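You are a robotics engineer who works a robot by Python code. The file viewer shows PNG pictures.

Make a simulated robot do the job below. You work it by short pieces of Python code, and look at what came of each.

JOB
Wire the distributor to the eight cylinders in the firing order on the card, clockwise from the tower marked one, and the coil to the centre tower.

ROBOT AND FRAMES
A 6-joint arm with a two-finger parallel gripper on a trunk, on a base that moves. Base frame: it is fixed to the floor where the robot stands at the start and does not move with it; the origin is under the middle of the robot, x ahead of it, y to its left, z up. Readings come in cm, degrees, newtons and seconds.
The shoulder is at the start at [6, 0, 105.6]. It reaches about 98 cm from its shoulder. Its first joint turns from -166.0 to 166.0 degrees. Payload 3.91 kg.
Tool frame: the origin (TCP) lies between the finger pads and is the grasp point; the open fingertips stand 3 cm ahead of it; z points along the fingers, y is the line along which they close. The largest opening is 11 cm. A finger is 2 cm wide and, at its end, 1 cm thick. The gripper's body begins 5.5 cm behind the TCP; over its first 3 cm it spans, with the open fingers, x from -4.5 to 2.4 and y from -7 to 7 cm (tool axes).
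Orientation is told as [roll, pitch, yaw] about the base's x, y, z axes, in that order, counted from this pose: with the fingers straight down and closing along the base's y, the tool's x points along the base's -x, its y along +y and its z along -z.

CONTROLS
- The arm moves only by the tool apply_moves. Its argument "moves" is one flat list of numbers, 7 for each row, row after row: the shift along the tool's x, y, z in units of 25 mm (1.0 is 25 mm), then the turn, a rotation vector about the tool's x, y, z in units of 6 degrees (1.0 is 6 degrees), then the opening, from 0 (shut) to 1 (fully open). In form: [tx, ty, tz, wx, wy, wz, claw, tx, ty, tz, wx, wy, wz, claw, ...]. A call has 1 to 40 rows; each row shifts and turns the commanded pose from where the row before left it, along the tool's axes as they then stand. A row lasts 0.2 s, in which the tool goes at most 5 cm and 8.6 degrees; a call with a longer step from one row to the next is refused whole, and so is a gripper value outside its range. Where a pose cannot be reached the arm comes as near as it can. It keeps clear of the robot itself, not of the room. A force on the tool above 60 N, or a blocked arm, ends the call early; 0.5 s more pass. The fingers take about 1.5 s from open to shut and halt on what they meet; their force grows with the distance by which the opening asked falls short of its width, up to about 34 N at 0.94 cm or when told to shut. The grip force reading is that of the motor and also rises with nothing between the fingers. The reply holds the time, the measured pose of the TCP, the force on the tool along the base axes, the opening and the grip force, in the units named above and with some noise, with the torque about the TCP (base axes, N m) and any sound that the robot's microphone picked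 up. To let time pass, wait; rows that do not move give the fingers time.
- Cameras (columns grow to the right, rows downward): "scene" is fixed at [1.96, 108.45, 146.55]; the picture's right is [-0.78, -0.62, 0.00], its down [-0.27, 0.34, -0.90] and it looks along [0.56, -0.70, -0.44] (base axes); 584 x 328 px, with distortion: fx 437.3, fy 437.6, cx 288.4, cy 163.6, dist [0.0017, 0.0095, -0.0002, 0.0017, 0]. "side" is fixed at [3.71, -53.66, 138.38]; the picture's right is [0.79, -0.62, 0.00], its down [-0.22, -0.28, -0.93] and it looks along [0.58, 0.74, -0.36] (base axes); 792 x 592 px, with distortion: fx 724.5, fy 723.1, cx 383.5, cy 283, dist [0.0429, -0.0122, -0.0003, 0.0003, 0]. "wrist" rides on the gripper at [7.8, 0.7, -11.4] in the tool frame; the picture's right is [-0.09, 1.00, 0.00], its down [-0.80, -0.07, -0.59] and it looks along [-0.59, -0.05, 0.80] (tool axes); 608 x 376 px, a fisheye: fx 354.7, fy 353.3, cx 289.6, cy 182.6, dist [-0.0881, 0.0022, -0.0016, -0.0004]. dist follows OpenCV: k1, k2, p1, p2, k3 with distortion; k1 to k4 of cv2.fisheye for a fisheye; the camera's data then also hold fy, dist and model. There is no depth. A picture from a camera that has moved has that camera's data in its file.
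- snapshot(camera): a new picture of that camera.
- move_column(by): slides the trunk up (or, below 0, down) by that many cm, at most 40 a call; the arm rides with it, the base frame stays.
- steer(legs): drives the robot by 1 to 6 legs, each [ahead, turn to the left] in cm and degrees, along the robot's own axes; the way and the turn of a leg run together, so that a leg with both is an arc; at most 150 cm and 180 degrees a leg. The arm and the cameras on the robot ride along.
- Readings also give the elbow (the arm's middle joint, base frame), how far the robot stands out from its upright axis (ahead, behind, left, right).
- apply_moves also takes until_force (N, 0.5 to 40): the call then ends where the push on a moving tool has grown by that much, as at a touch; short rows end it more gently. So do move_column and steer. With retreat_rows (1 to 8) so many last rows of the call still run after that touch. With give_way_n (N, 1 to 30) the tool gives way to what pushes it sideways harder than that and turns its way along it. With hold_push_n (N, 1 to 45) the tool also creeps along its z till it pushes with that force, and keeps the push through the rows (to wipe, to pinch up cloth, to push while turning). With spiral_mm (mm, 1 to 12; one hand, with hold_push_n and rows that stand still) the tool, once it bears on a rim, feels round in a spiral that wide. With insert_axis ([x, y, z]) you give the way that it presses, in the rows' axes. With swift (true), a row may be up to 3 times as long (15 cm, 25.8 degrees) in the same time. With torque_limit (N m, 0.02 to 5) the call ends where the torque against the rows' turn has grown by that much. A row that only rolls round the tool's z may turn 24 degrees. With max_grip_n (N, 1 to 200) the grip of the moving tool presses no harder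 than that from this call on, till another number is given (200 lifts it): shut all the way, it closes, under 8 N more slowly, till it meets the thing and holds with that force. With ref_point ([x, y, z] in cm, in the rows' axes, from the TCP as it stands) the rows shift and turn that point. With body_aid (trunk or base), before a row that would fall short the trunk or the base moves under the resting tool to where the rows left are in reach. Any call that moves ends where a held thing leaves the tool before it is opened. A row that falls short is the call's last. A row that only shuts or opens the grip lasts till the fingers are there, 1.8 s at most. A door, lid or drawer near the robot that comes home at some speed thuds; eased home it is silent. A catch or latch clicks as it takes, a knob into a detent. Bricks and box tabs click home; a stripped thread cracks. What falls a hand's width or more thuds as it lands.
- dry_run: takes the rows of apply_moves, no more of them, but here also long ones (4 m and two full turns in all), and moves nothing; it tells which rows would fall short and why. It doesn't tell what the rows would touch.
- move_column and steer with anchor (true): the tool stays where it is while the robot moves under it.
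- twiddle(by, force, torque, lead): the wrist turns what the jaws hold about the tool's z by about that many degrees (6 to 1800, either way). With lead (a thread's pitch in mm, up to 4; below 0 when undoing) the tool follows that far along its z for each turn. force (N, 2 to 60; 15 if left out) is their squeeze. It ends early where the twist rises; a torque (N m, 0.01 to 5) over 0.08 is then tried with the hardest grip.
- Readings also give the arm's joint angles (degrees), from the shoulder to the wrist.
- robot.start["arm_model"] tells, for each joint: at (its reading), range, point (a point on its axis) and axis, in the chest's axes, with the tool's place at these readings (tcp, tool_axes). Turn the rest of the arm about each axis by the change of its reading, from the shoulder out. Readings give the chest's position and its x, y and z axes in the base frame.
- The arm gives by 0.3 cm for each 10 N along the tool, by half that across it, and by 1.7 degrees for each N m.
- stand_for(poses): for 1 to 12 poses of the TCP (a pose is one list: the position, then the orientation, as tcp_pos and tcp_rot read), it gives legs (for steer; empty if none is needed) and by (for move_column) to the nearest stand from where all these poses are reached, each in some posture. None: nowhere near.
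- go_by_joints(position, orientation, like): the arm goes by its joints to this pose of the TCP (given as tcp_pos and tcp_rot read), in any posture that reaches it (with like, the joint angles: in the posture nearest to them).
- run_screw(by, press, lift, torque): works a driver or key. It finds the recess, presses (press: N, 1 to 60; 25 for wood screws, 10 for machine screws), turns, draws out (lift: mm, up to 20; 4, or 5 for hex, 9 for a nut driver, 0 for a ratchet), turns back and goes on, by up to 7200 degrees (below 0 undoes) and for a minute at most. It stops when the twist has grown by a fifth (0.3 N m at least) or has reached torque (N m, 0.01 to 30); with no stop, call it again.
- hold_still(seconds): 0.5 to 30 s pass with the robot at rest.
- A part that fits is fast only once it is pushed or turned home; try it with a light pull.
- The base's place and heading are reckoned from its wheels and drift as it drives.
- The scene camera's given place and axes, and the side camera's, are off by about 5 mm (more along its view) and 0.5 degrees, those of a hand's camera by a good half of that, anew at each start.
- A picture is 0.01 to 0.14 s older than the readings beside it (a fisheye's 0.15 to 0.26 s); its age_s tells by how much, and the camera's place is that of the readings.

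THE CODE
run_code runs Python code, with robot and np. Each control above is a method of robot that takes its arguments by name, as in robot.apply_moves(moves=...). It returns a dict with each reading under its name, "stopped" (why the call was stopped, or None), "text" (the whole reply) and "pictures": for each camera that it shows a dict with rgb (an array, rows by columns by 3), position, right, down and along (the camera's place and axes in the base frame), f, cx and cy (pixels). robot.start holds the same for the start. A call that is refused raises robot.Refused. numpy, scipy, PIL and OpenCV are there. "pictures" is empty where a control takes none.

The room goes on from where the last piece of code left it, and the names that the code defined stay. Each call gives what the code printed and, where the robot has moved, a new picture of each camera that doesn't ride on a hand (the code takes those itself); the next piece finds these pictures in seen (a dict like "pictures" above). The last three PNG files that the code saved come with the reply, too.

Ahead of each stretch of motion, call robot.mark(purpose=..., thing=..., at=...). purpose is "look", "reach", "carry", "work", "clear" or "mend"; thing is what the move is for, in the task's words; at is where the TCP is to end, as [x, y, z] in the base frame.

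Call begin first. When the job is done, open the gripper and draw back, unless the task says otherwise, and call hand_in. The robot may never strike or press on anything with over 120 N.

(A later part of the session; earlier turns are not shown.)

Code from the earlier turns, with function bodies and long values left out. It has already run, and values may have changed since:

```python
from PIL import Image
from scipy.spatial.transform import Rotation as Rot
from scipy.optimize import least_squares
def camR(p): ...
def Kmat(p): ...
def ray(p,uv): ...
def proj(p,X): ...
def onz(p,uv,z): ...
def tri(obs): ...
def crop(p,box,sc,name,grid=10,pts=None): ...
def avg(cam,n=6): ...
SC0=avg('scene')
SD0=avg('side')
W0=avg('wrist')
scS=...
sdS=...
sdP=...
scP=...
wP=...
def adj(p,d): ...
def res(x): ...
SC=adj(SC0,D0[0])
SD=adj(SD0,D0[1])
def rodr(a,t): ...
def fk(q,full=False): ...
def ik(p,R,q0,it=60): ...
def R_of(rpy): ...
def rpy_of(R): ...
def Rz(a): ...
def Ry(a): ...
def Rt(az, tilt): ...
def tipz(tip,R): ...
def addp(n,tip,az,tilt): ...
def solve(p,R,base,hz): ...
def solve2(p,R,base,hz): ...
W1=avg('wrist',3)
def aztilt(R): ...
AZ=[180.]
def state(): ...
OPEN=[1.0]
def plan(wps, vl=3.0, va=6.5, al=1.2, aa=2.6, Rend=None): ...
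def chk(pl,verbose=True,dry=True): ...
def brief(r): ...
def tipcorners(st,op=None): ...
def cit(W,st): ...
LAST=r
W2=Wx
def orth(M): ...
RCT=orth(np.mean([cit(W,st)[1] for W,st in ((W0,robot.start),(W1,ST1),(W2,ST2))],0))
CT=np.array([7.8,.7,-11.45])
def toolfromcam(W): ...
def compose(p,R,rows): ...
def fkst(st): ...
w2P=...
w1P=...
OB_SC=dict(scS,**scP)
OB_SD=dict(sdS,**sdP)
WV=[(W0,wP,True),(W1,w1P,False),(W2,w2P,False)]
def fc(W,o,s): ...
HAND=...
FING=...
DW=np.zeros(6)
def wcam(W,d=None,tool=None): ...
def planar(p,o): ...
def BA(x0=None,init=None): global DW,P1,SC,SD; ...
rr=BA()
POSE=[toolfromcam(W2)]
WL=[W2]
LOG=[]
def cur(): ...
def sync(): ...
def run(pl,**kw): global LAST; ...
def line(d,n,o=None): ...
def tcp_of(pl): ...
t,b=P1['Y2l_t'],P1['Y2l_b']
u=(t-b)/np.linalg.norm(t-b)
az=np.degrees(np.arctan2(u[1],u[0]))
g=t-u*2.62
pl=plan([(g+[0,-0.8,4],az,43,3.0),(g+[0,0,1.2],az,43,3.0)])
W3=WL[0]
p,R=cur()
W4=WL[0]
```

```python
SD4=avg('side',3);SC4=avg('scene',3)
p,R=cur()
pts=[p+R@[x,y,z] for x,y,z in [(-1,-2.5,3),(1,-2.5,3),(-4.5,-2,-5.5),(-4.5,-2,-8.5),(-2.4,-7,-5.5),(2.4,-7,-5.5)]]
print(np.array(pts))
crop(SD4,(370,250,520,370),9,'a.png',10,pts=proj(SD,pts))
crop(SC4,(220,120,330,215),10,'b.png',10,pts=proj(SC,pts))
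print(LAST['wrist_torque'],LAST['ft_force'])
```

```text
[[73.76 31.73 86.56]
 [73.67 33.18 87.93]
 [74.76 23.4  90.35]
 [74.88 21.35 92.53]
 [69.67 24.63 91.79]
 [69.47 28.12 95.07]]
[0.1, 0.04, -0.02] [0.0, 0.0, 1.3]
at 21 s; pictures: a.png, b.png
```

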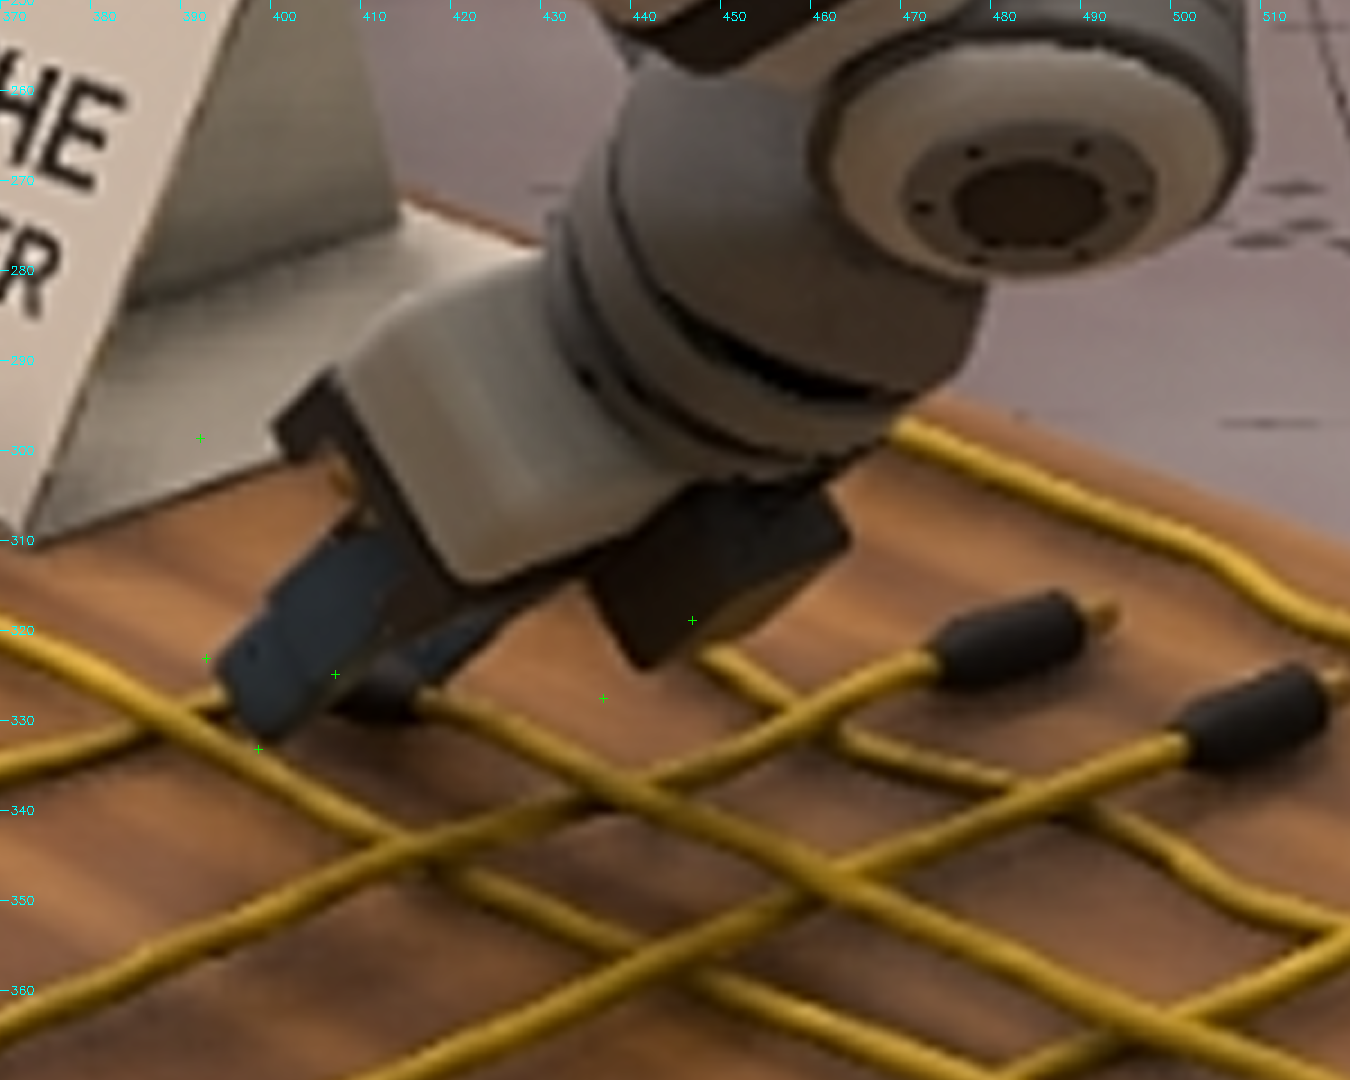

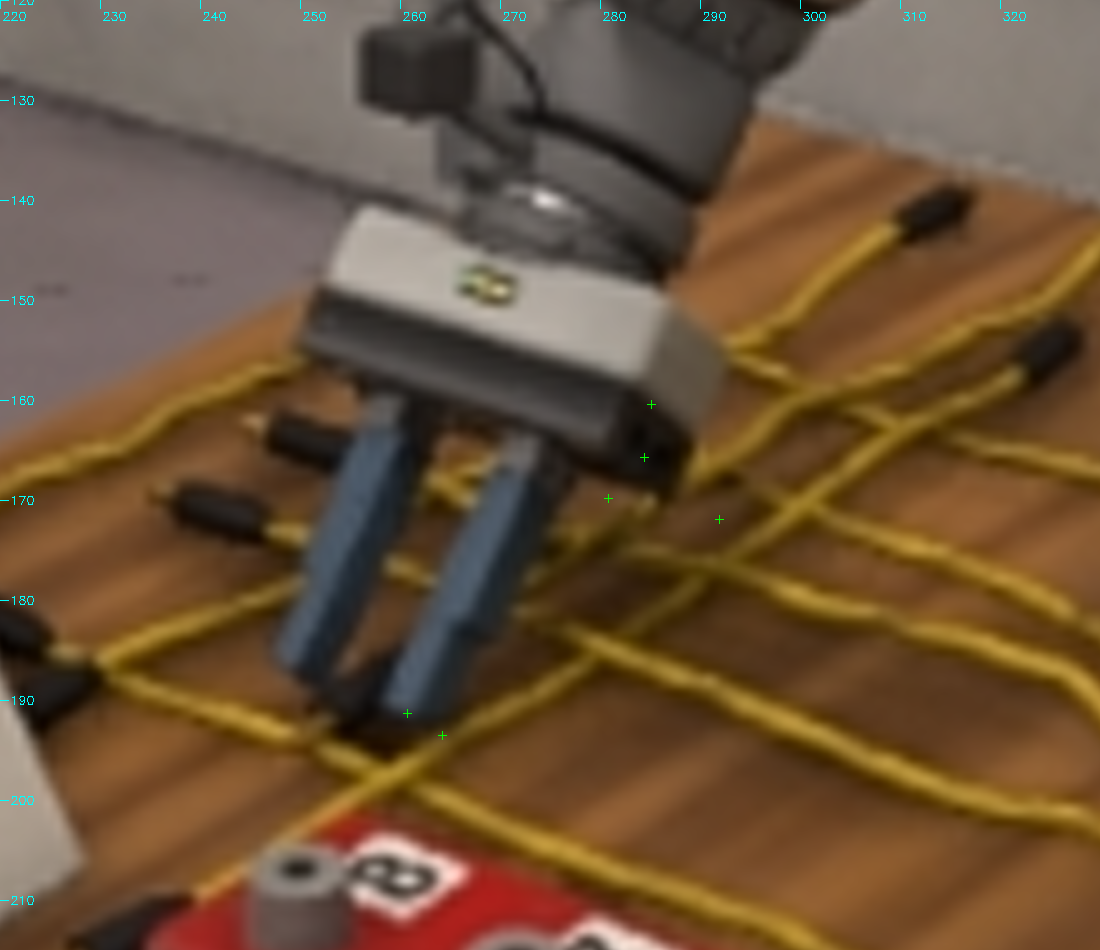

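```python
def grip(o,extra=1):
    return run(dict(rows=np.tile([0,0,0,0,0,0,o/11],(extra,1)).astype(float),poses=None,az=AZ[0],o=o/11))
r=grip(0,2)
W5=WL[0]
crop(wcam(W5),(220,50,360,220),6,'w.png',10,pts=proj(wcam(W5),[t,b]))
```

```text
t 22.4 tip [76.23 32.61 87.21] az 93.4 tilt 43.2 F [0.4, -0.3, 0.1] open 1.35 grip 34.7 q [16.5, 46.6, 0.0, 77.4, 41.8, 76.9, 53.9] stopped None
  >> ['mean force: [0.23, 0.15, 0.4]', "joints allow a turn about the tool's z of: [110.0, -220.0]"]
at 23 s; pictures: scene, side, w.png
```

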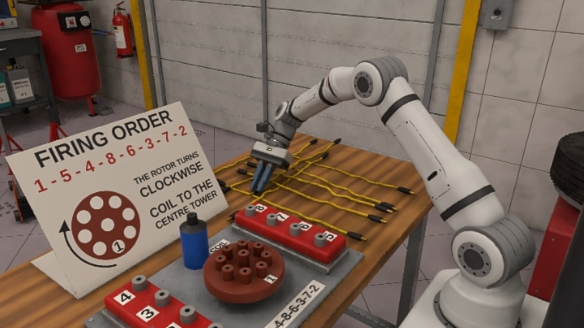

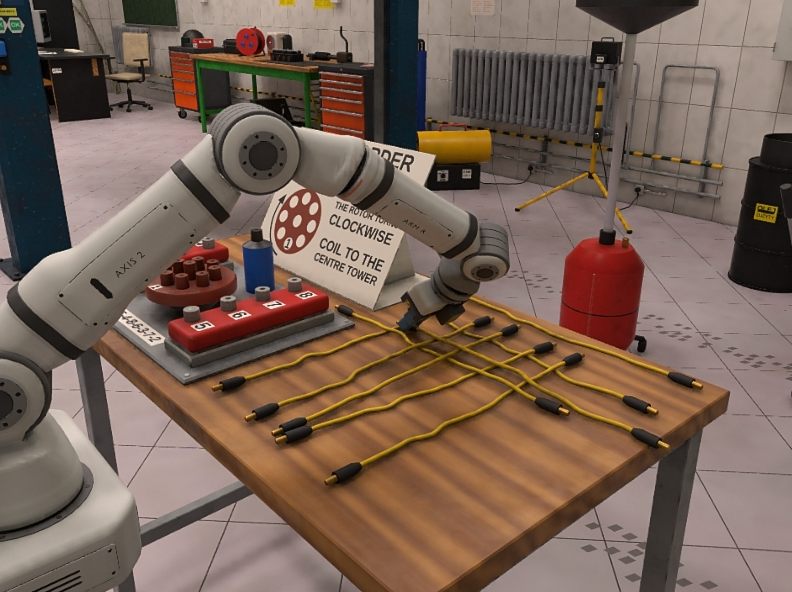

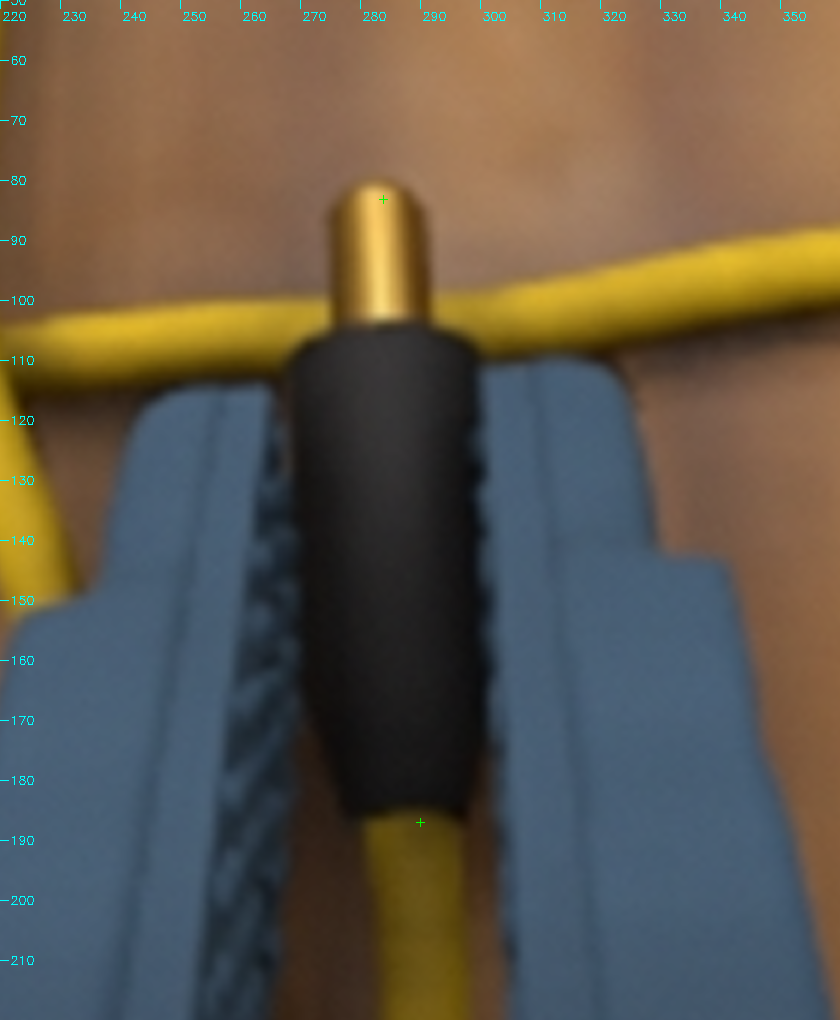

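```python
p,R=cur()
PT=R.T@(t-p);PU=R.T@u;print(PT,PU,np.degrees(np.arctan2(PU[0],PU[2])))
PT[1]=0;PU[1]=0;PU/=np.linalg.norm(PU);AL=np.degrees(np.arctan2(PU[0],PU[2]))
def tip_for(pin,az,tilt=None):
    R=Rt(az,-AL if tilt is None else tilt);return np.array(pin)-R@PT+3*R[:,2]
tip0=state()[0]
hov=tip_for(P1['D']+[-7,-2,7],180)
pl=plan([(tip0+[-0.5,1.5,4.5],95,38),((68,42,101),120,15),((55,54,106),160,-20),(hov,180,-AL)]);chk(pl)
robot.mark(purpose='carry',thing='first lead to the fourth tower clockwise from one',at=(tip_for(P1['D']-[0,0,1.5],180)-3*Rt(180,-AL)[:,2]).tolist())
run(pl);W6=WL[0]
crop(wcam(W6),(0,0,608,260),2.7,'w.png',50,pts=proj(wcam(W6),[P1[k] for k in scS]))
```

```text
[1.61 0.07 5.  ] [ 0.67 -0.    0.75] 41.79993203968887
rows 22 qmin [-60.  -5.  77. -50.  50.  54.] qmax [ 16.  47. 125.  42.  79.  92.] maxstep [6. 3. 4. 7. 3. 7.] end [-60.  -5. 125. -50.  50.  92.] ikerr 0.000
every row is in reach
t 27.4 tip [ 47.04  63.78 104.16] az 180.1 tilt -41.7 F [0.0, -1.1, -0.4] open 1.35 grip 34.4 q [-60.3, -4.4, 0.0, 124.9, -50.5, 49.5, 92.5] stopped None
  >> ["joints allow a turn about the tool's z of: [80.0, -260.0]"]
  err [ 0.08  0.18 -0.16] [0.04 0.05 0.15]
at 28 s; pictures: scene, side, w.png
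```

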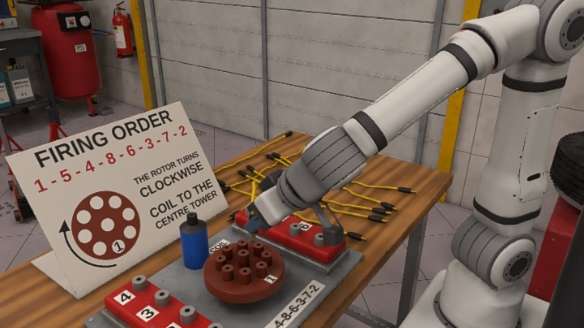

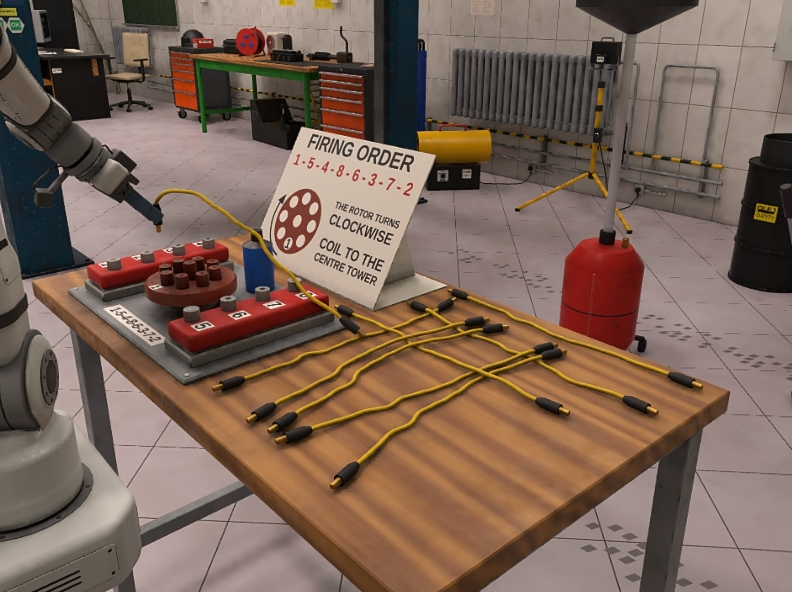

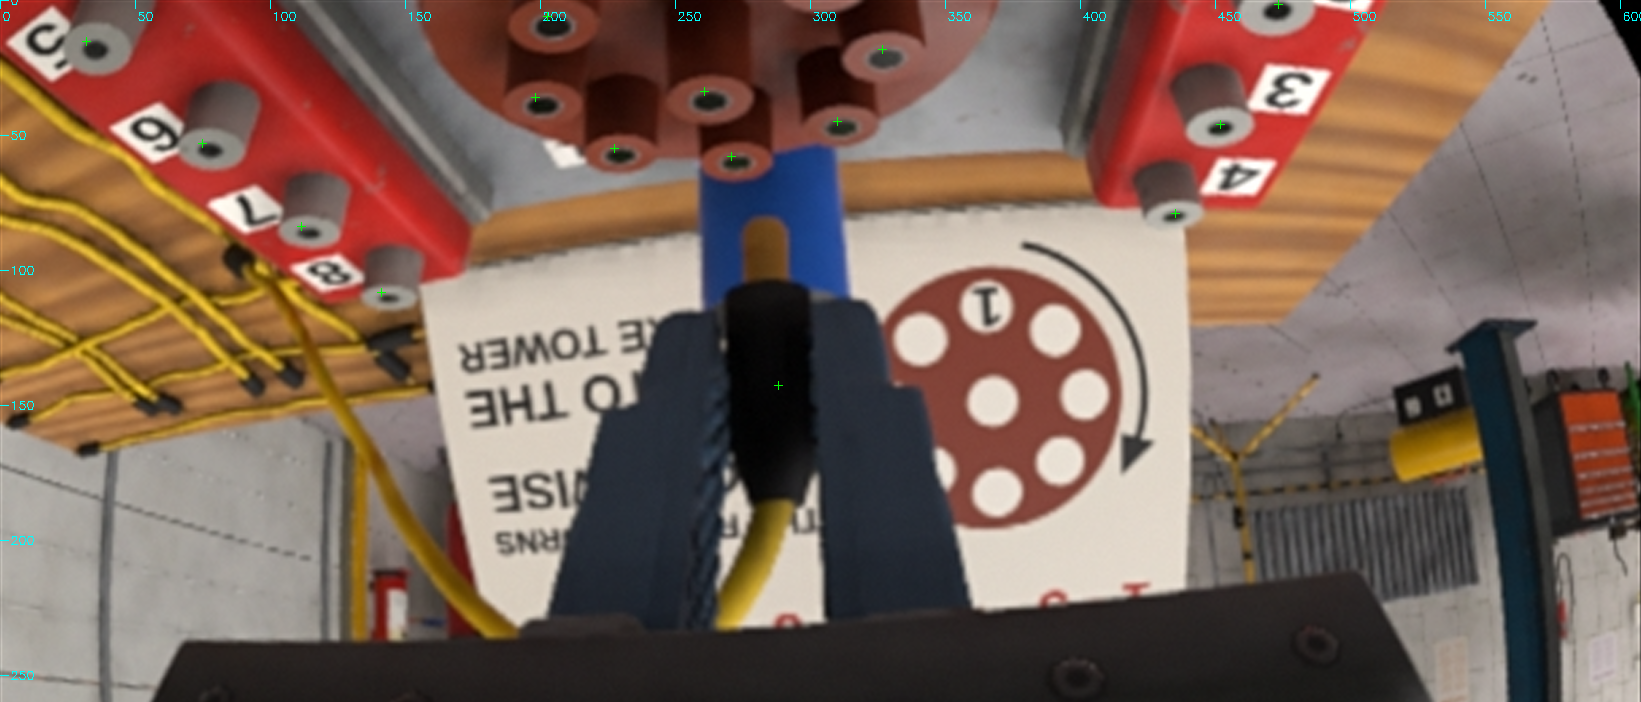

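```python
def wavg(n=3):
    ps=[WL[0]]+[robot.snapshot(camera='wrist')['pictures']['wrist'] for i in range(n-1)]
    q=dict(ps[-1]);q['rgb']=np.mean([x['rgb'].astype(float) for x in ps],0).round().astype(np.uint8);return q
W6=wavg();SD6=avg('side',3);SC6=avg('scene',3)
def hole(W,uv,rad=4.0):
    g=W['rgb'].astype(float).max(2);c=np.array(uv,float)
    for it in range(6):
        x,y=np.meshgrid(np.arange(int(c[0])-9,int(c[0])+10),np.arange(int(c[1])-9,int(c[1])+10))
        ok=(x>=0)&(y>=0)&(x<g.shape[1])&(y<g.shape[0]);x=x[ok];y=y[ok]
        m=((x-c[0])/(rad*1.5))**2+((y-c[1])/rad)**2<1;v=g[y,x][m];lo,hi=v.min(),np.percentile(v,85)
        w=np.clip(0.6-(v-lo)/(hi-lo+1e-6),0,None);c=np.array([(x[m]*w).sum(),(y[m]*w).sum()])/w.sum()
    return c
w6={'5':(95,49),'6':(209,149),'7':(309,232),'8':(389,297),'H':(552,26),'G':(541,104),'F':(620,155),'E':(736,162),'Z':(709,101),'D':(841,127),'C':(884,58),'2':(1277,11),'3':(1220,128),'4':(1175,216)}
w6={k:hole(W6,np.array(v)/2.7,3.0 if k in '784' else 4) for k,v in w6.items()}
crop(W6,(170,0,360,130),7,'a.png',10,pts=list(w6.values()))
p,R=cur();pp=[p+R@PT,p+R@(PT-4.97*PU),p+R@[0,-1.2,3]]
a=crop(SD6,(135,180,185,240),14,None,10,pts=proj(SD,pp));b=crop(SC6,(230,185,280,245),14,None,10,pts=proj(SC,pp))
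Image.fromarray(np.hstack([a,b])).save('b.png');print(proj(SD,pp),proj(SC,pp))
crop(SD6,(200,270,720,510),3,'c.png',20)
```

```text
[[159.98 230.86]
 [156.66 202.53]
 [160.3  218.06]] [[251.69 237.03]
 [250.67 212.95]
 [256.47 222.09]]
at 31 s; pictures: a.png, b.png, c.png
```

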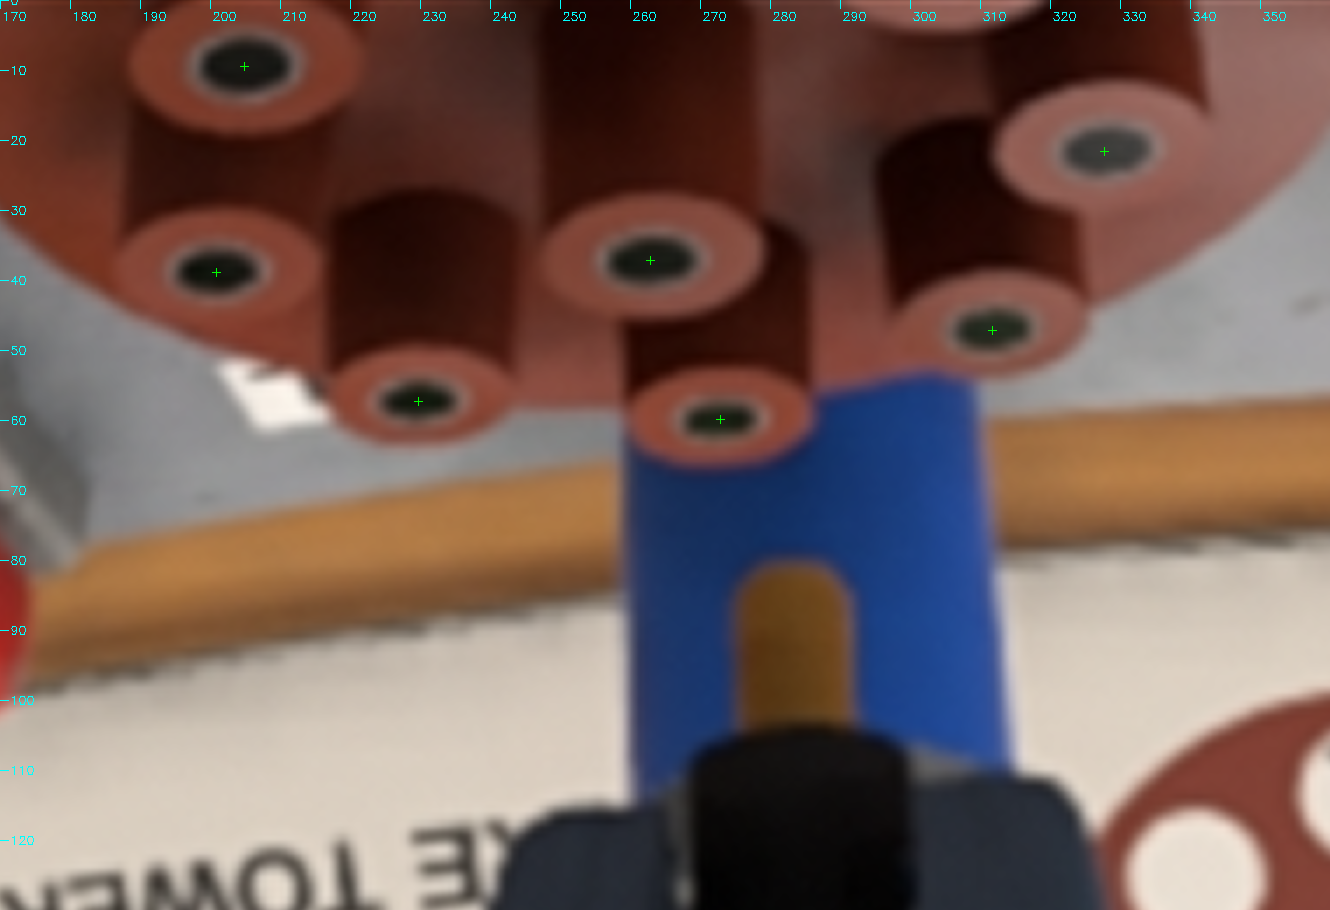

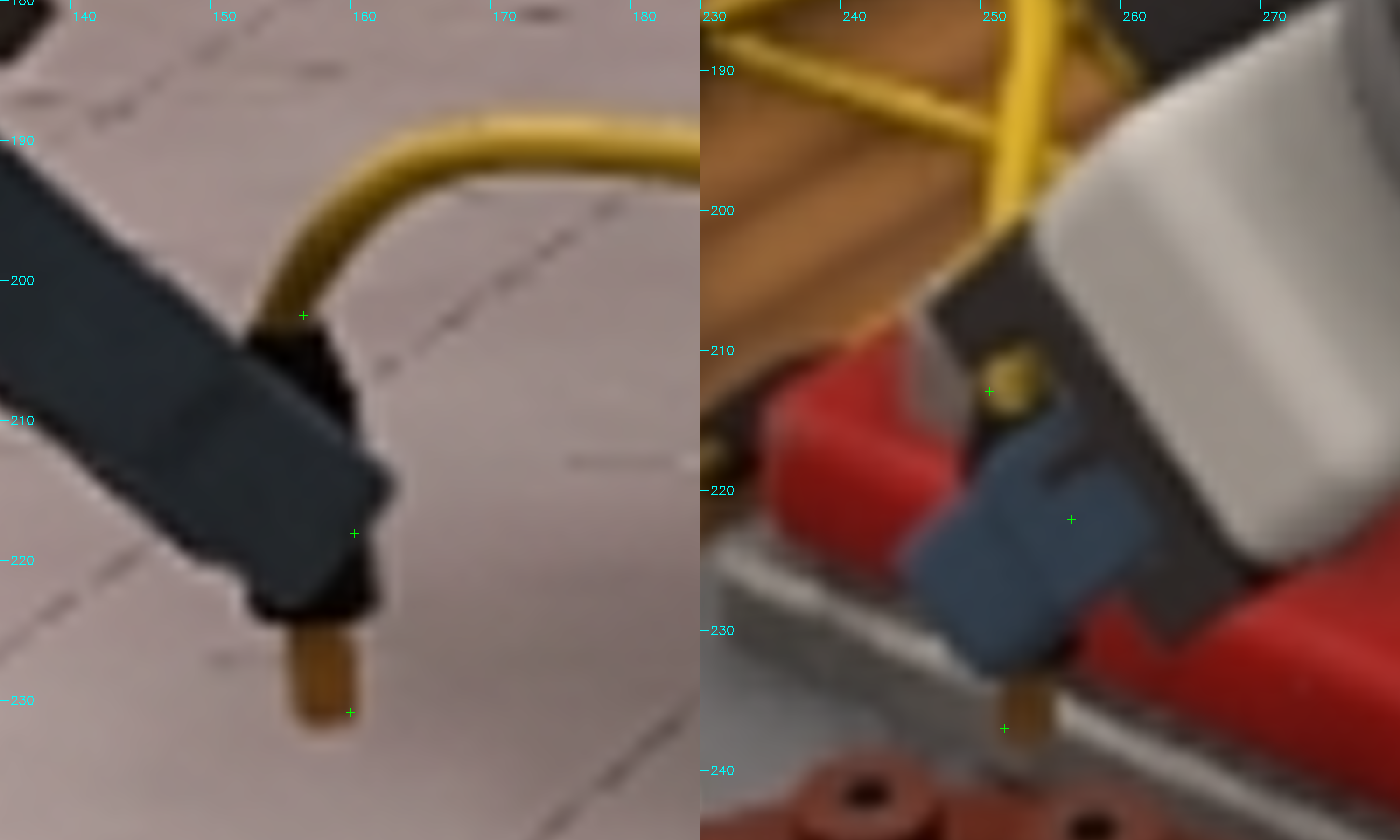

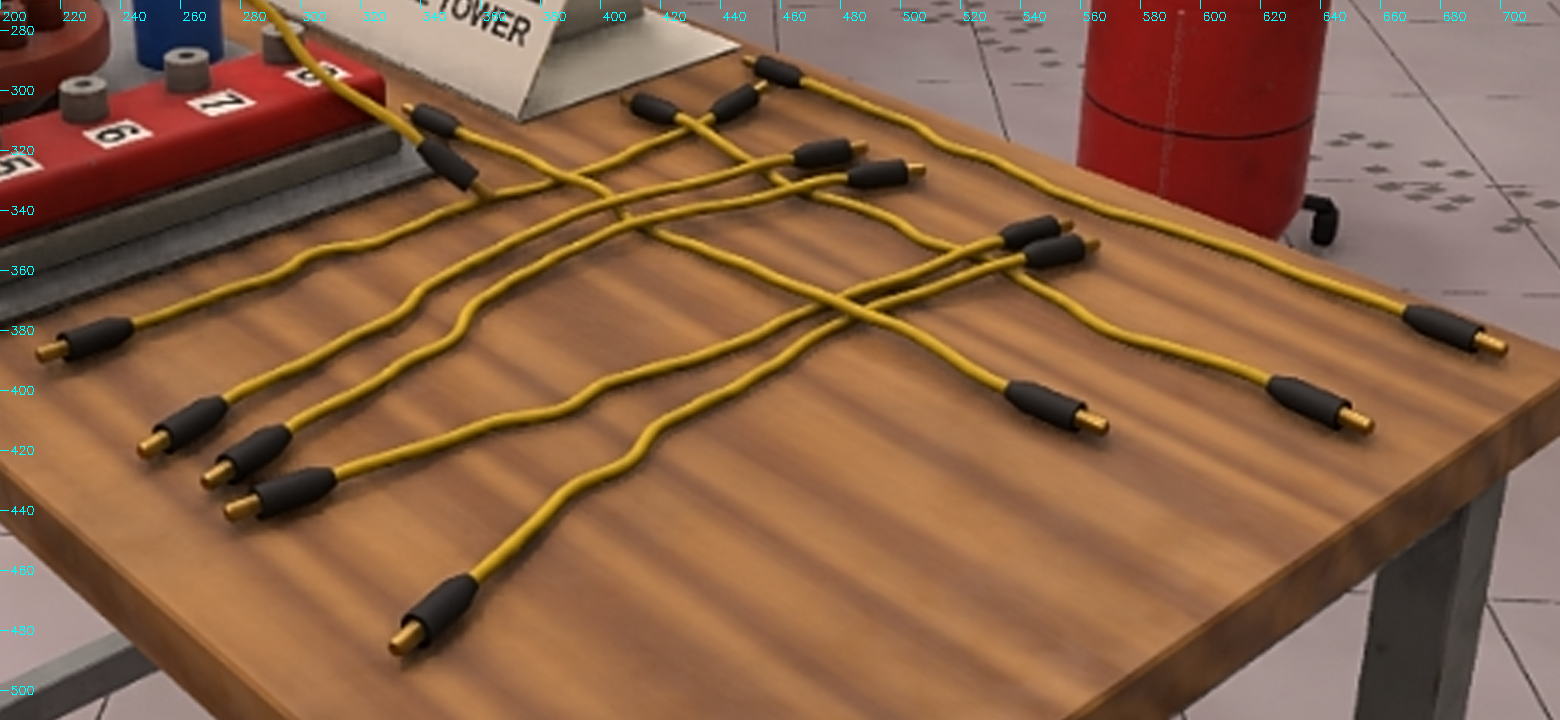

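```python
w6.update({'pin6':(283,81.3),'back6':(287.3,186)})
OB_SD.update({'pin6':(158.1,231.2),'back6':(155.3,203.6)});OB_SC.update({'pin6':(253.3,237.8)})
WV+= [(W3,{'boltFR':(165.8,15.2),'Y3l_t':(408,5),'Y3l_b':(425,77.5),'Y2l_t':(284.5,87.5),'Y2l_b':(291.8,188)},False),(W4,{'boltFR':(161.5,9.8),'Y3l_b':(429.5,72.5),'Y2l_t':(283.5,82),'Y2l_b':(291.2,186.8)},False),(W6,w6,False)]
HAND+=[('sd',fc(W6,1.35,-1),(159.9,219))]
FING+=[(1,-1,1.35,(265,114)),(1,1,1.35,(299.8,111)),(1,-1,3.0,(246.5,116.5)),(1,1,3.0,(319.5,110)),(-1,-1,3.0,(252.5,152))]
rr=BA()
for k in scS: print(k,P1[k],end='; ')
print();print(rr[-6],rr[-5],rr[-7])
p,R=cur()
print('pin in tool',R.T@(P1['pin6']-p),R.T@(P1['back6']-p),np.linalg.norm(P1['pin6']-P1['back6']))
p5,R5=toolfromcam(W5);print(R5.T@(P1['Y2l_t']-p5),R5.T@(P1['Y2l_b']-p5))
print([ (k,round(P1[k][2],2)) for k in P1 if k[0] in 'XY' and k[-1] in 'tb'])
```

```text
[ 0.6   0.5   0.36 -0.21  0.06  0.39] [-0.35  0.08 -0.19 -0.15  0.14 -0.33] 
wrist [-0.37  0.16  0.63 -0.06 -0.1  -0.04] odo [0.24 0.32 0.33] pad [ 0.09 -0.02]
rms [0.88, 0.41, 0.51, 0.52, 0.65, 1.61, 0.93, 0.31, 0.93, 1.11, 0.74, 0.09, 0.03, 0.19]
8 [63.64 47.73 93.82]; 7 [57.25 47.45 93.83]; 6 [50.87 47.14 93.83]; 5 [44.49 46.84 93.83]; 4 [62.16 78.32 93.82]; 3 [55.76 77.99 93.83]; 2 [49.37 77.67 93.83]; 1 [43.02 77.32 93.83]; coil [65.05 63.14 98.85]; Z [51.28 62.47 95.66]; A [46.9  62.26 94.85]; B [48.03 65.43 94.85]; C [51.08 66.83 94.85]; D [54.27 65.72 94.85]; E [55.7  62.69 94.85]; F [54.57 59.52 94.85]; G [51.54 58.08 94.85]; H [48.37 59.22 94.85]; 
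[-0.71  0.98 -0.68  0.93 -1.33  0.03 -0.69  0.41  1.27  1.87  0.63  1.17  1.29 -0.12 -0.4  -0.09] [-0.24 -0.84  0.32  1.41 -0.14 -1.65 -0.79  2.02 -0.55 -1.44  0.99  2.11 -0.11 -1.27 -0.02 -0.1   0.59  0.03 -0.41 -0.98 -0.06 -0.38  0.1   2.88] [-0.04 -0.08 -0.04  0.13  0.18  0.43 -0.57 -0.62 -0.68 -0.41 -0.72 -0.24 -0.54  0.05  0.16 -0.28  0.02  0.11 -0.1   0.24 -0.05  0.07 -0.08 -0.16
  0.08 -0.26  0.03 -0.27 -0.02 -0.07  0.2   0.5 ]
pin in tool [1.75 0.06 4.86] [-1.62 -0.03  1.19] 4.981847214327359
[1.66 0.1  4.94] [-1.7   0.13  1.24]
[('X1f_b', np.float64(86.62)), ('X1f_t', np.float64(87.39)), ('X1n_b', np.float64(86.82)), ('X1n_t', np.float64(86.96)), ('X2f_b', np.float64(86.89)), ('X2f_t', np.float64(86.55)), ('X2n_b', np.float64(86.85)), ('X2n_t', np.float64(86.76)), ('X3f_b', np.float64(86.95)), ('X3f_t', np.float64(86.75)), ('X3n_b', np.float64(86.93)), ('X3n_t', np.float64(86.82)), ('X4f_b', np.float64(87.02)), ('X4n_b', np.float64(86.92)), ('X4n_t', np.float64(86.76)), ('X5f_b', np.float64(86.91)), ('X5f_t', np.float64(86.7)), ('X5n_b', np.float64(86.88)), ('X5n_t', np.float64(86.69)), ('Y1l_b', np.float64(87.0)), ('Y1l_t', np.float64(86.88)), ('Y1r_b', np.float64(86.86)), ('Y1r_t', np.float64(86.9)), ('Y2l_b', np.float64(87.33)), ('Y2l_t', np.float64(86.93)), ('Y2r_b', np.float64(86.85)), ('Y2r_t', np.float64(87.05)), ('Y3l_b', np.float64(87.07)), ('Y3l_t', np.float64(86.71)), ('Y3r_b', np.float64(86.9)), ('Y4l_b', np.float64(86.73)), ('Y4l_t', np.float64(86.71)), ('Y4r_b', np.float64(86.84))]
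at 31 s; pictures: none, as the robot has not moved
```

```python
def setplug(t,b):
    global PT,PU,AL
    PT=np.array(t,float);PU=PT-np.array(b);PU[1]=0;PU/=np.linalg.norm(PU);AL=np.degrees(np.arctan2(PU[0],PU[2]));print('alpha',AL)
setplug((1.70,0.03,4.90),(-1.66,0.03,1.22))
def pin():
    p,R=cur();return p+R@PT
def showins(k,name='w.png',box=(200,20,370,200)):
    c=wcam(WL[0]);S=P1[k];pn=pin();print('pin-socket',pn-S)
    return crop(c,box,5,name,10,pts=proj(c,[S,pn,[pn[0],pn[1],S[2]]]))
D=P1['D']
pl=plan([(tip_for(D+[-1.2,-0.3,3],180),180,-AL),(tip_for(D+[0,0,0.7],180),180,-AL)],vl=2.2);chk(pl,dry=False)
run(pl);W7=WL[0]=wavg(2);showins('D');
```

```text
alpha 42.39743779750019
rows 7 qmin [-60.  -4. 122. -60.  39.  92.] qmax [-53.   8. 125. -50.  50.  99.] maxstep [2. 2. 1. 2. 2. 2.] end [-53.   8. 122. -60.  39.  99.] ikerr 0.000
t 35.4 tip [54.14 65.65 97.98] az 180.1 tilt -42.5 F [-0.9, 0.3, 0.4] open 1.35 grip 34.0 q [-53.0, 7.7, 0.0, 122.2, -60.2, 39.6, 99.2] stopped None
  >> ["joints allow a turn about the tool's z of: [70.0, -270.0]"]
  err [-0.11 -0.03 -0.12] [-0.34 -0.15  0.09]
pin-socket [-0.1  -0.05  0.59]
at 36 s; pictures: scene, side, w.png
```

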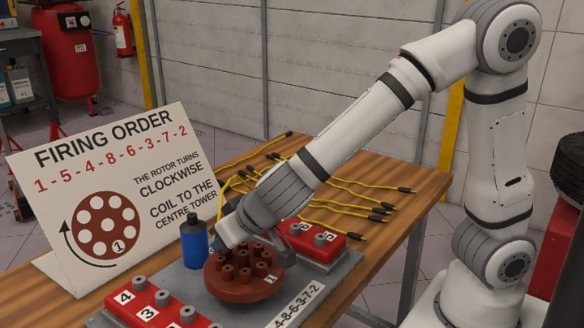

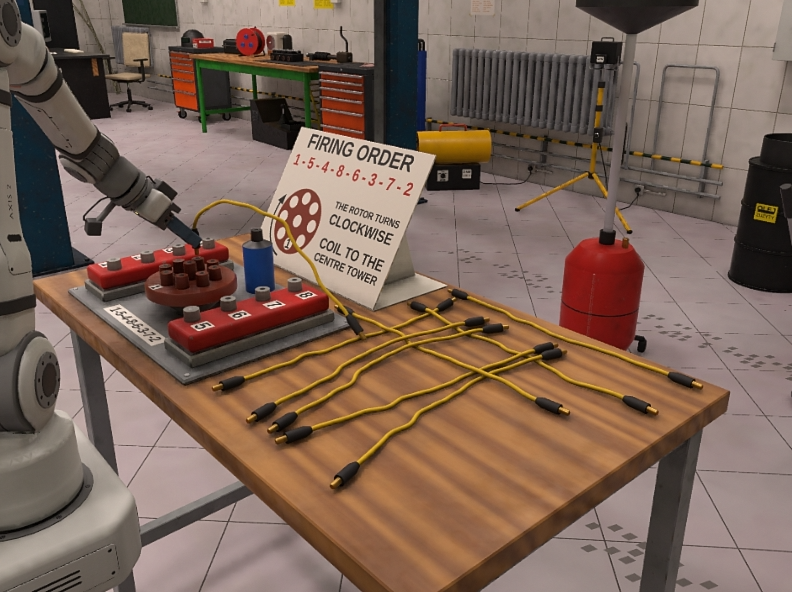

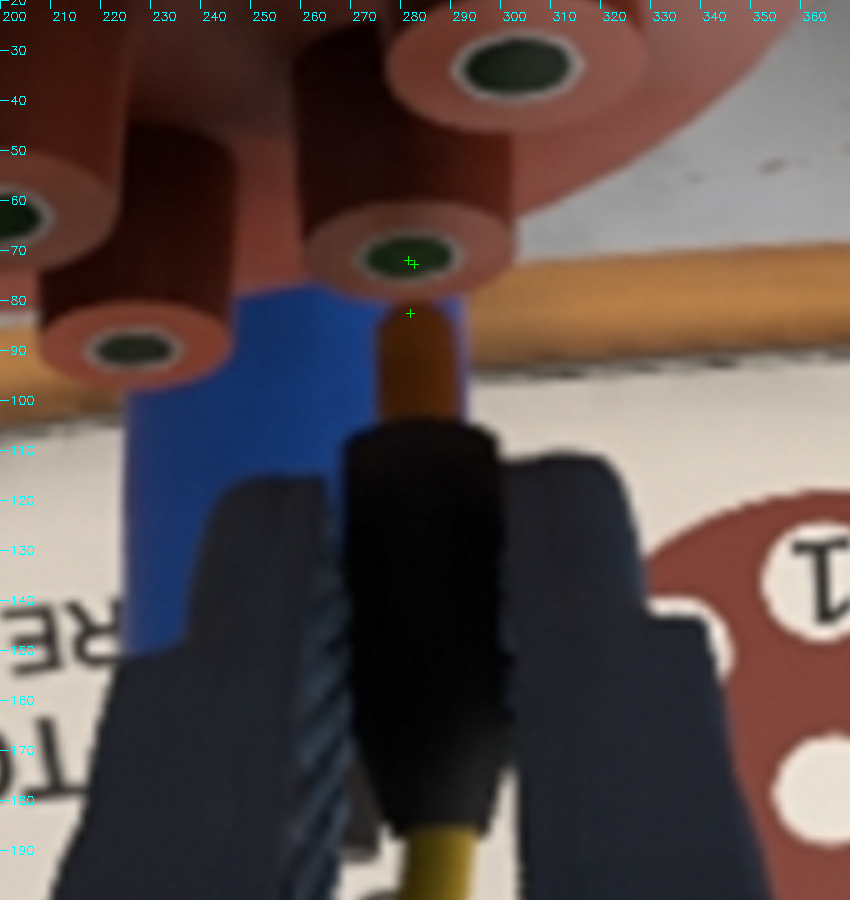

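```python
w7={'D':hole(W7,(281.5,71.3),7),'E':hole(W7,(226.6,90),6),'C':hole(W7,(303.6,33.2),8.5)}
c=wcam(W7)
for k in 'FGZ6783':
    uv=proj(c,P1[k])
    if 10<uv[1]<110 and (uv[0]<230 or uv[0]>335): w7[k]=hole(W7,uv,{'Z':8,'G':6.5,'F':6}.get(k,3.5))
print({k:(v-proj(c,P1[k])).round(1) for k,v in w7.items()})
WV.append((W7,w7,False));rr=BA();print(P1['D'],pin()-P1['D'])
crop(W7,(0,0,608,150),2.7,'a.png',50,pts=list(w7.values()));
```

```text
Traceback (most recent call last):
  File "code25", line 6, in <module>
    if 10<uv[1]<110 and (uv[0]<230 or uv[0]>335): w7[k]=hole(W7,uv,{'Z':8,'G':6.5,'F':6}.get(k,3.5))
                                                        ~~~~^^^^^^^^^^^^^^^^^^^^^^^^^^^^^^^^^^^^^^^^
  File "code22", line 11, in hole
    m=((x-c[0])/(rad*1.5))**2+((y-c[1])/rad)**2<1;v=g[y,x][m];lo,hi=v.min(),np.percentile(v,85)
                                                                    ~~~~~^^
ValueError: zero-size array to reduction operation minimum which has no identity
at 36 s; pictures: none, as the robot has not moved
```

```python
for k in 'FGZ6783':
    uv=proj(c,P1[k]);print(k,uv)
    if 10<uv[1]<110 and (12<uv[0]<230 or 335<uv[0]<590): w7[k]=hole(W7,uv,{'Z':8,'G':6.5,'F':6}.get(k,3.5))
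print({k:(v-proj(c,P1[k])).round(1) for k,v in w7.items()})
crop(W7,(0,0,608,150),2.7,'a.png',50,pts=list(w7.values()));
```

```text
F [164.69  90.22]
G [115.26  69.46]
Z [198.63  64.65]
6 [-9.29 93.79]
7 [ 43.82 122.32]
8 [ 88.23 144.58]
3 [488.61  69.97]
{'D': array([-1.6, -1.6]), 'E': array([-0.8, -1.4]), 'C': array([-2. , -1.2]), 'F': array([-0.2, -1.3]), 'G': array([ 0.1, -1.1]), 'Z': array([-0.8, -1.1]), '3': array([-1.1, -1.1])}
at 36 s; pictures: a.png
```

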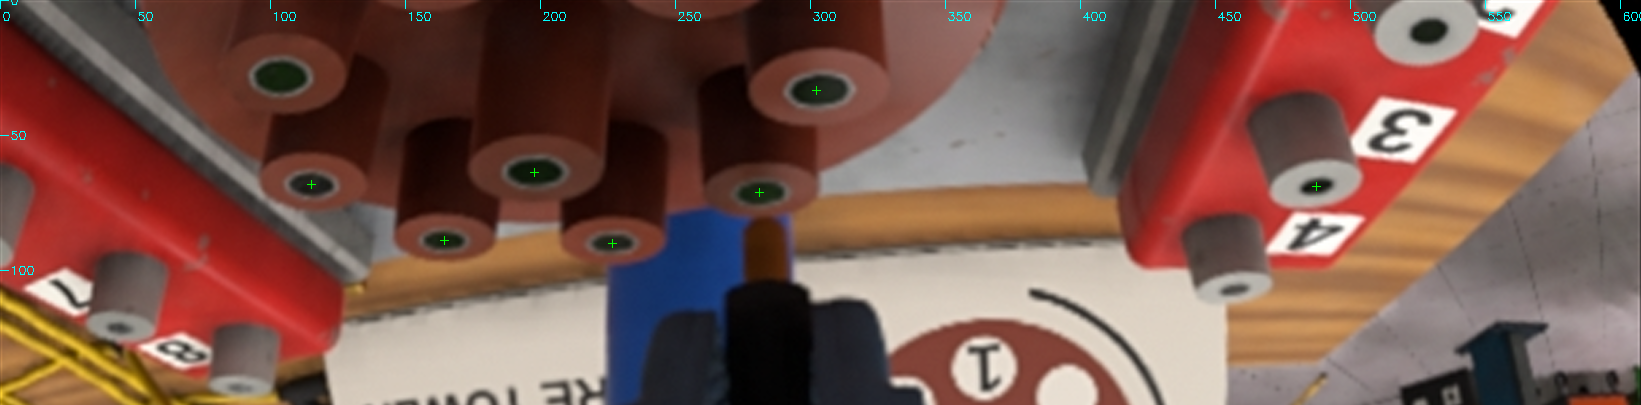

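```python
for k,v,rd in [('H',(279/2.7,76/2.7),7),('2',(1428/2.7,31/2.7),4.5),('4',(1235/2.7,290/2.7),3),('7',(119/2.7,327/2.7),3)]: w7[k]=hole(W7,v,rd)
WV.append((W7,w7,False));rr=BA();print(P1['D'],pin()-P1['D'])
def push(k,force=15,sp=4,n=3):
    p,R=cur();ax=R.T@np.array([0,0,-1.])
    robot.mark(purpose='work',thing='push the plug home in '+k,at=(p+[0,0,P1[k][2]-1.4-pin()[2]]).tolist())
    r=run(dict(rows=np.zeros((n,7)),poses=None,az=AZ[0],o=0),hold_push_n=force,spiral_mm=sp,insert_axis=ax.tolist())
    print('pin-socket',pin()-P1[k],r['wrist_torque']);return r
r=push('D');showins('D');
```

```text
[ 0.64  0.43  0.29 -0.24  0.09  0.37] [-0.34  0.11 -0.14 -0.18  0.18 -0.34] 
wrist [-0.41  0.17  0.6  -0.01 -0.01 -0.04] odo [0.29 0.34 0.37] pad [ 0.08 -0.05]
rms [0.88, 0.42, 0.5, 0.47, 0.73, 1.67, 0.86, 0.55, 0.48, 0.9, 1.13, 0.75, 0.17, 0.07, 0.2]
[54.25 65.67 94.81] [-0.07 -0.    0.62]
t 39.9 tip [54.1  65.53 96.31] az 179.1 tilt -45.0 F [-1.9, -1.2, 1.0] open 1.35 grip 34.0 q [-54.2, 9.8, 0.0, 123.9, -67.3, 40.2, 108.0] stopped stopped in row 3: it sank and bears again, or is held from two sides; the commanded pose is now the measured one
  >> ['mean force: [-0.18, -0.68, 5.23]', "joints allow a turn about the tool's z of: [60.0, -280.0]", 'the tool went since the first touch: [-0.16, 0.07, -0.63]', 'stopped in row 3: it sank and bears again, or is held from two sides; the commanded pose is now the measured one']
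pin-socket [-0.   -0.15 -1.05] [-0.01, 0.1, -0.01]
pin-socket [-0.   -0.15 -1.05]
at 40 s; pictures: scene, side, w.png
```

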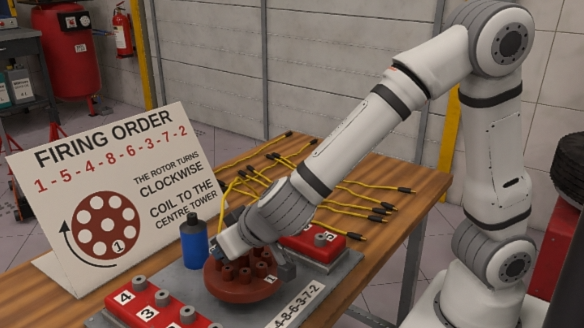

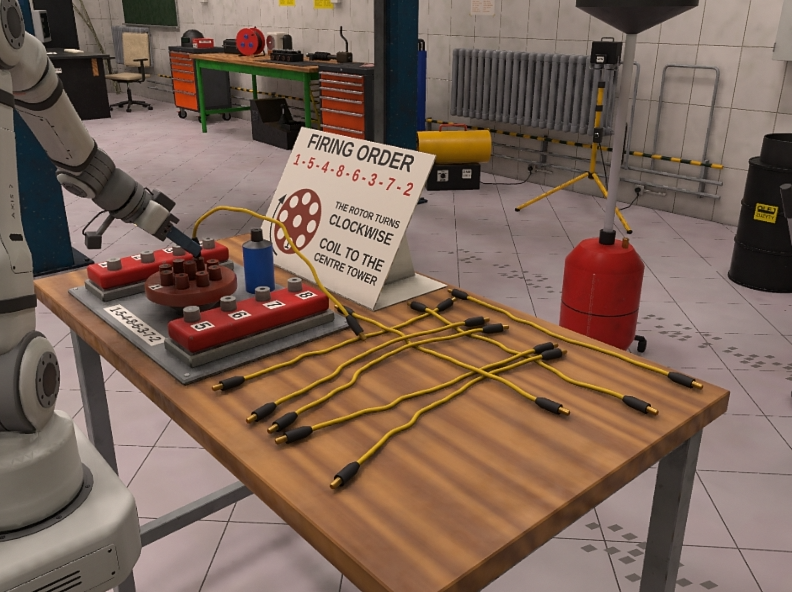

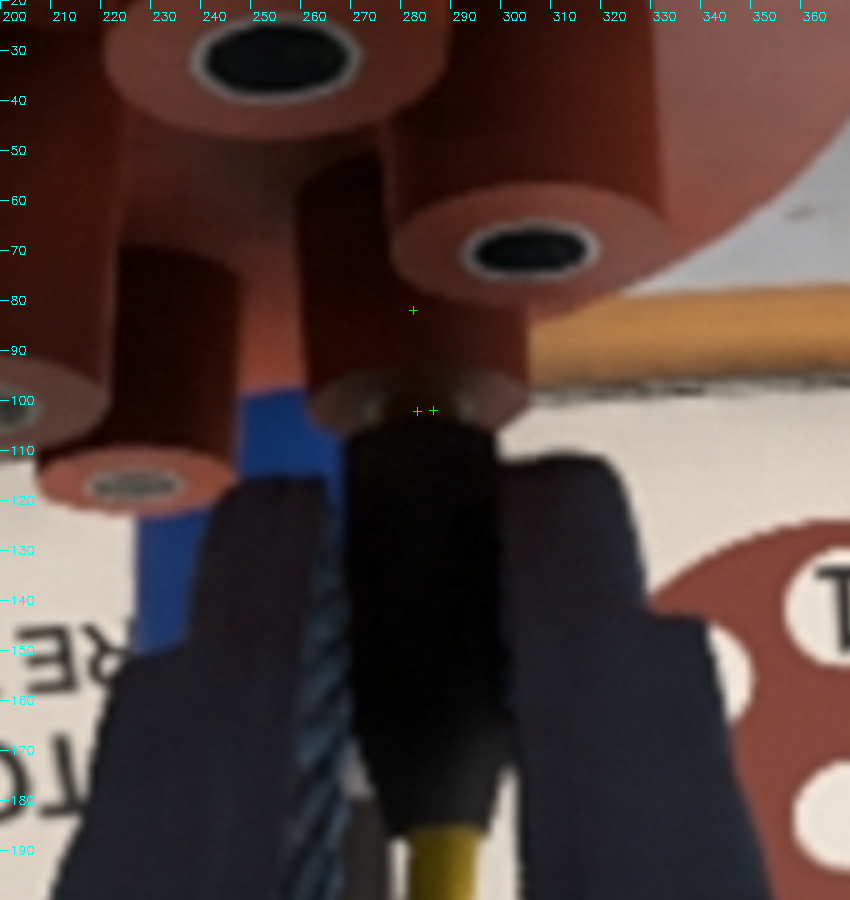

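```python
def pinmove(target,az,n,tilt=None):
    p0,R0_=cur();pn=pin();R1=Rt(az,-AL if tilt is None else tilt);w=Rot.from_matrix(R0_.T@R1).as_rotvec()
    rows=[];out=[];pp,RR=p0,R0_
    for i in range(1,n+1):
        f=i/n;fr=min(1,2.5*f);R=R0_@Rot.from_rotvec(w*fr).as_matrix()
        q=pn+(np.array(target)-pn)*[fr,fr,f];p=q-R@PT
        rows.append(np.r_[RR.T@(p-pp)/2.5,np.degrees(Rot.from_matrix(RR.T@R).as_rotvec())/6,0]);pp,RR=p,R;out.append((p,R))
    return dict(rows=np.array(rows),poses=out,az=az,o=0)
r=run(pinmove(P1['D']+[0,-0.08,-2.1],180,8),until_force=28);showins('D');
```

```text
t 42.0 tip [54.22 65.59 96.01] az 180.0 tilt -43.4 F [-2.4, -4.5, 16.0] open 1.35 grip 33.4 q [-53.1, 9.9, 0.0, 123.9, -65.7, 37.9, 105.8] stopped None
  >> ["joints allow a turn about the tool's z of: [60.0, -280.0]", 'heard: snap']
  err [-0.03  0.04  0.71] [-0.15 -0.98  0.05]
pin-socket [ 0.05 -0.05 -1.35]
at 42 s; pictures: scene, side, w.png
```

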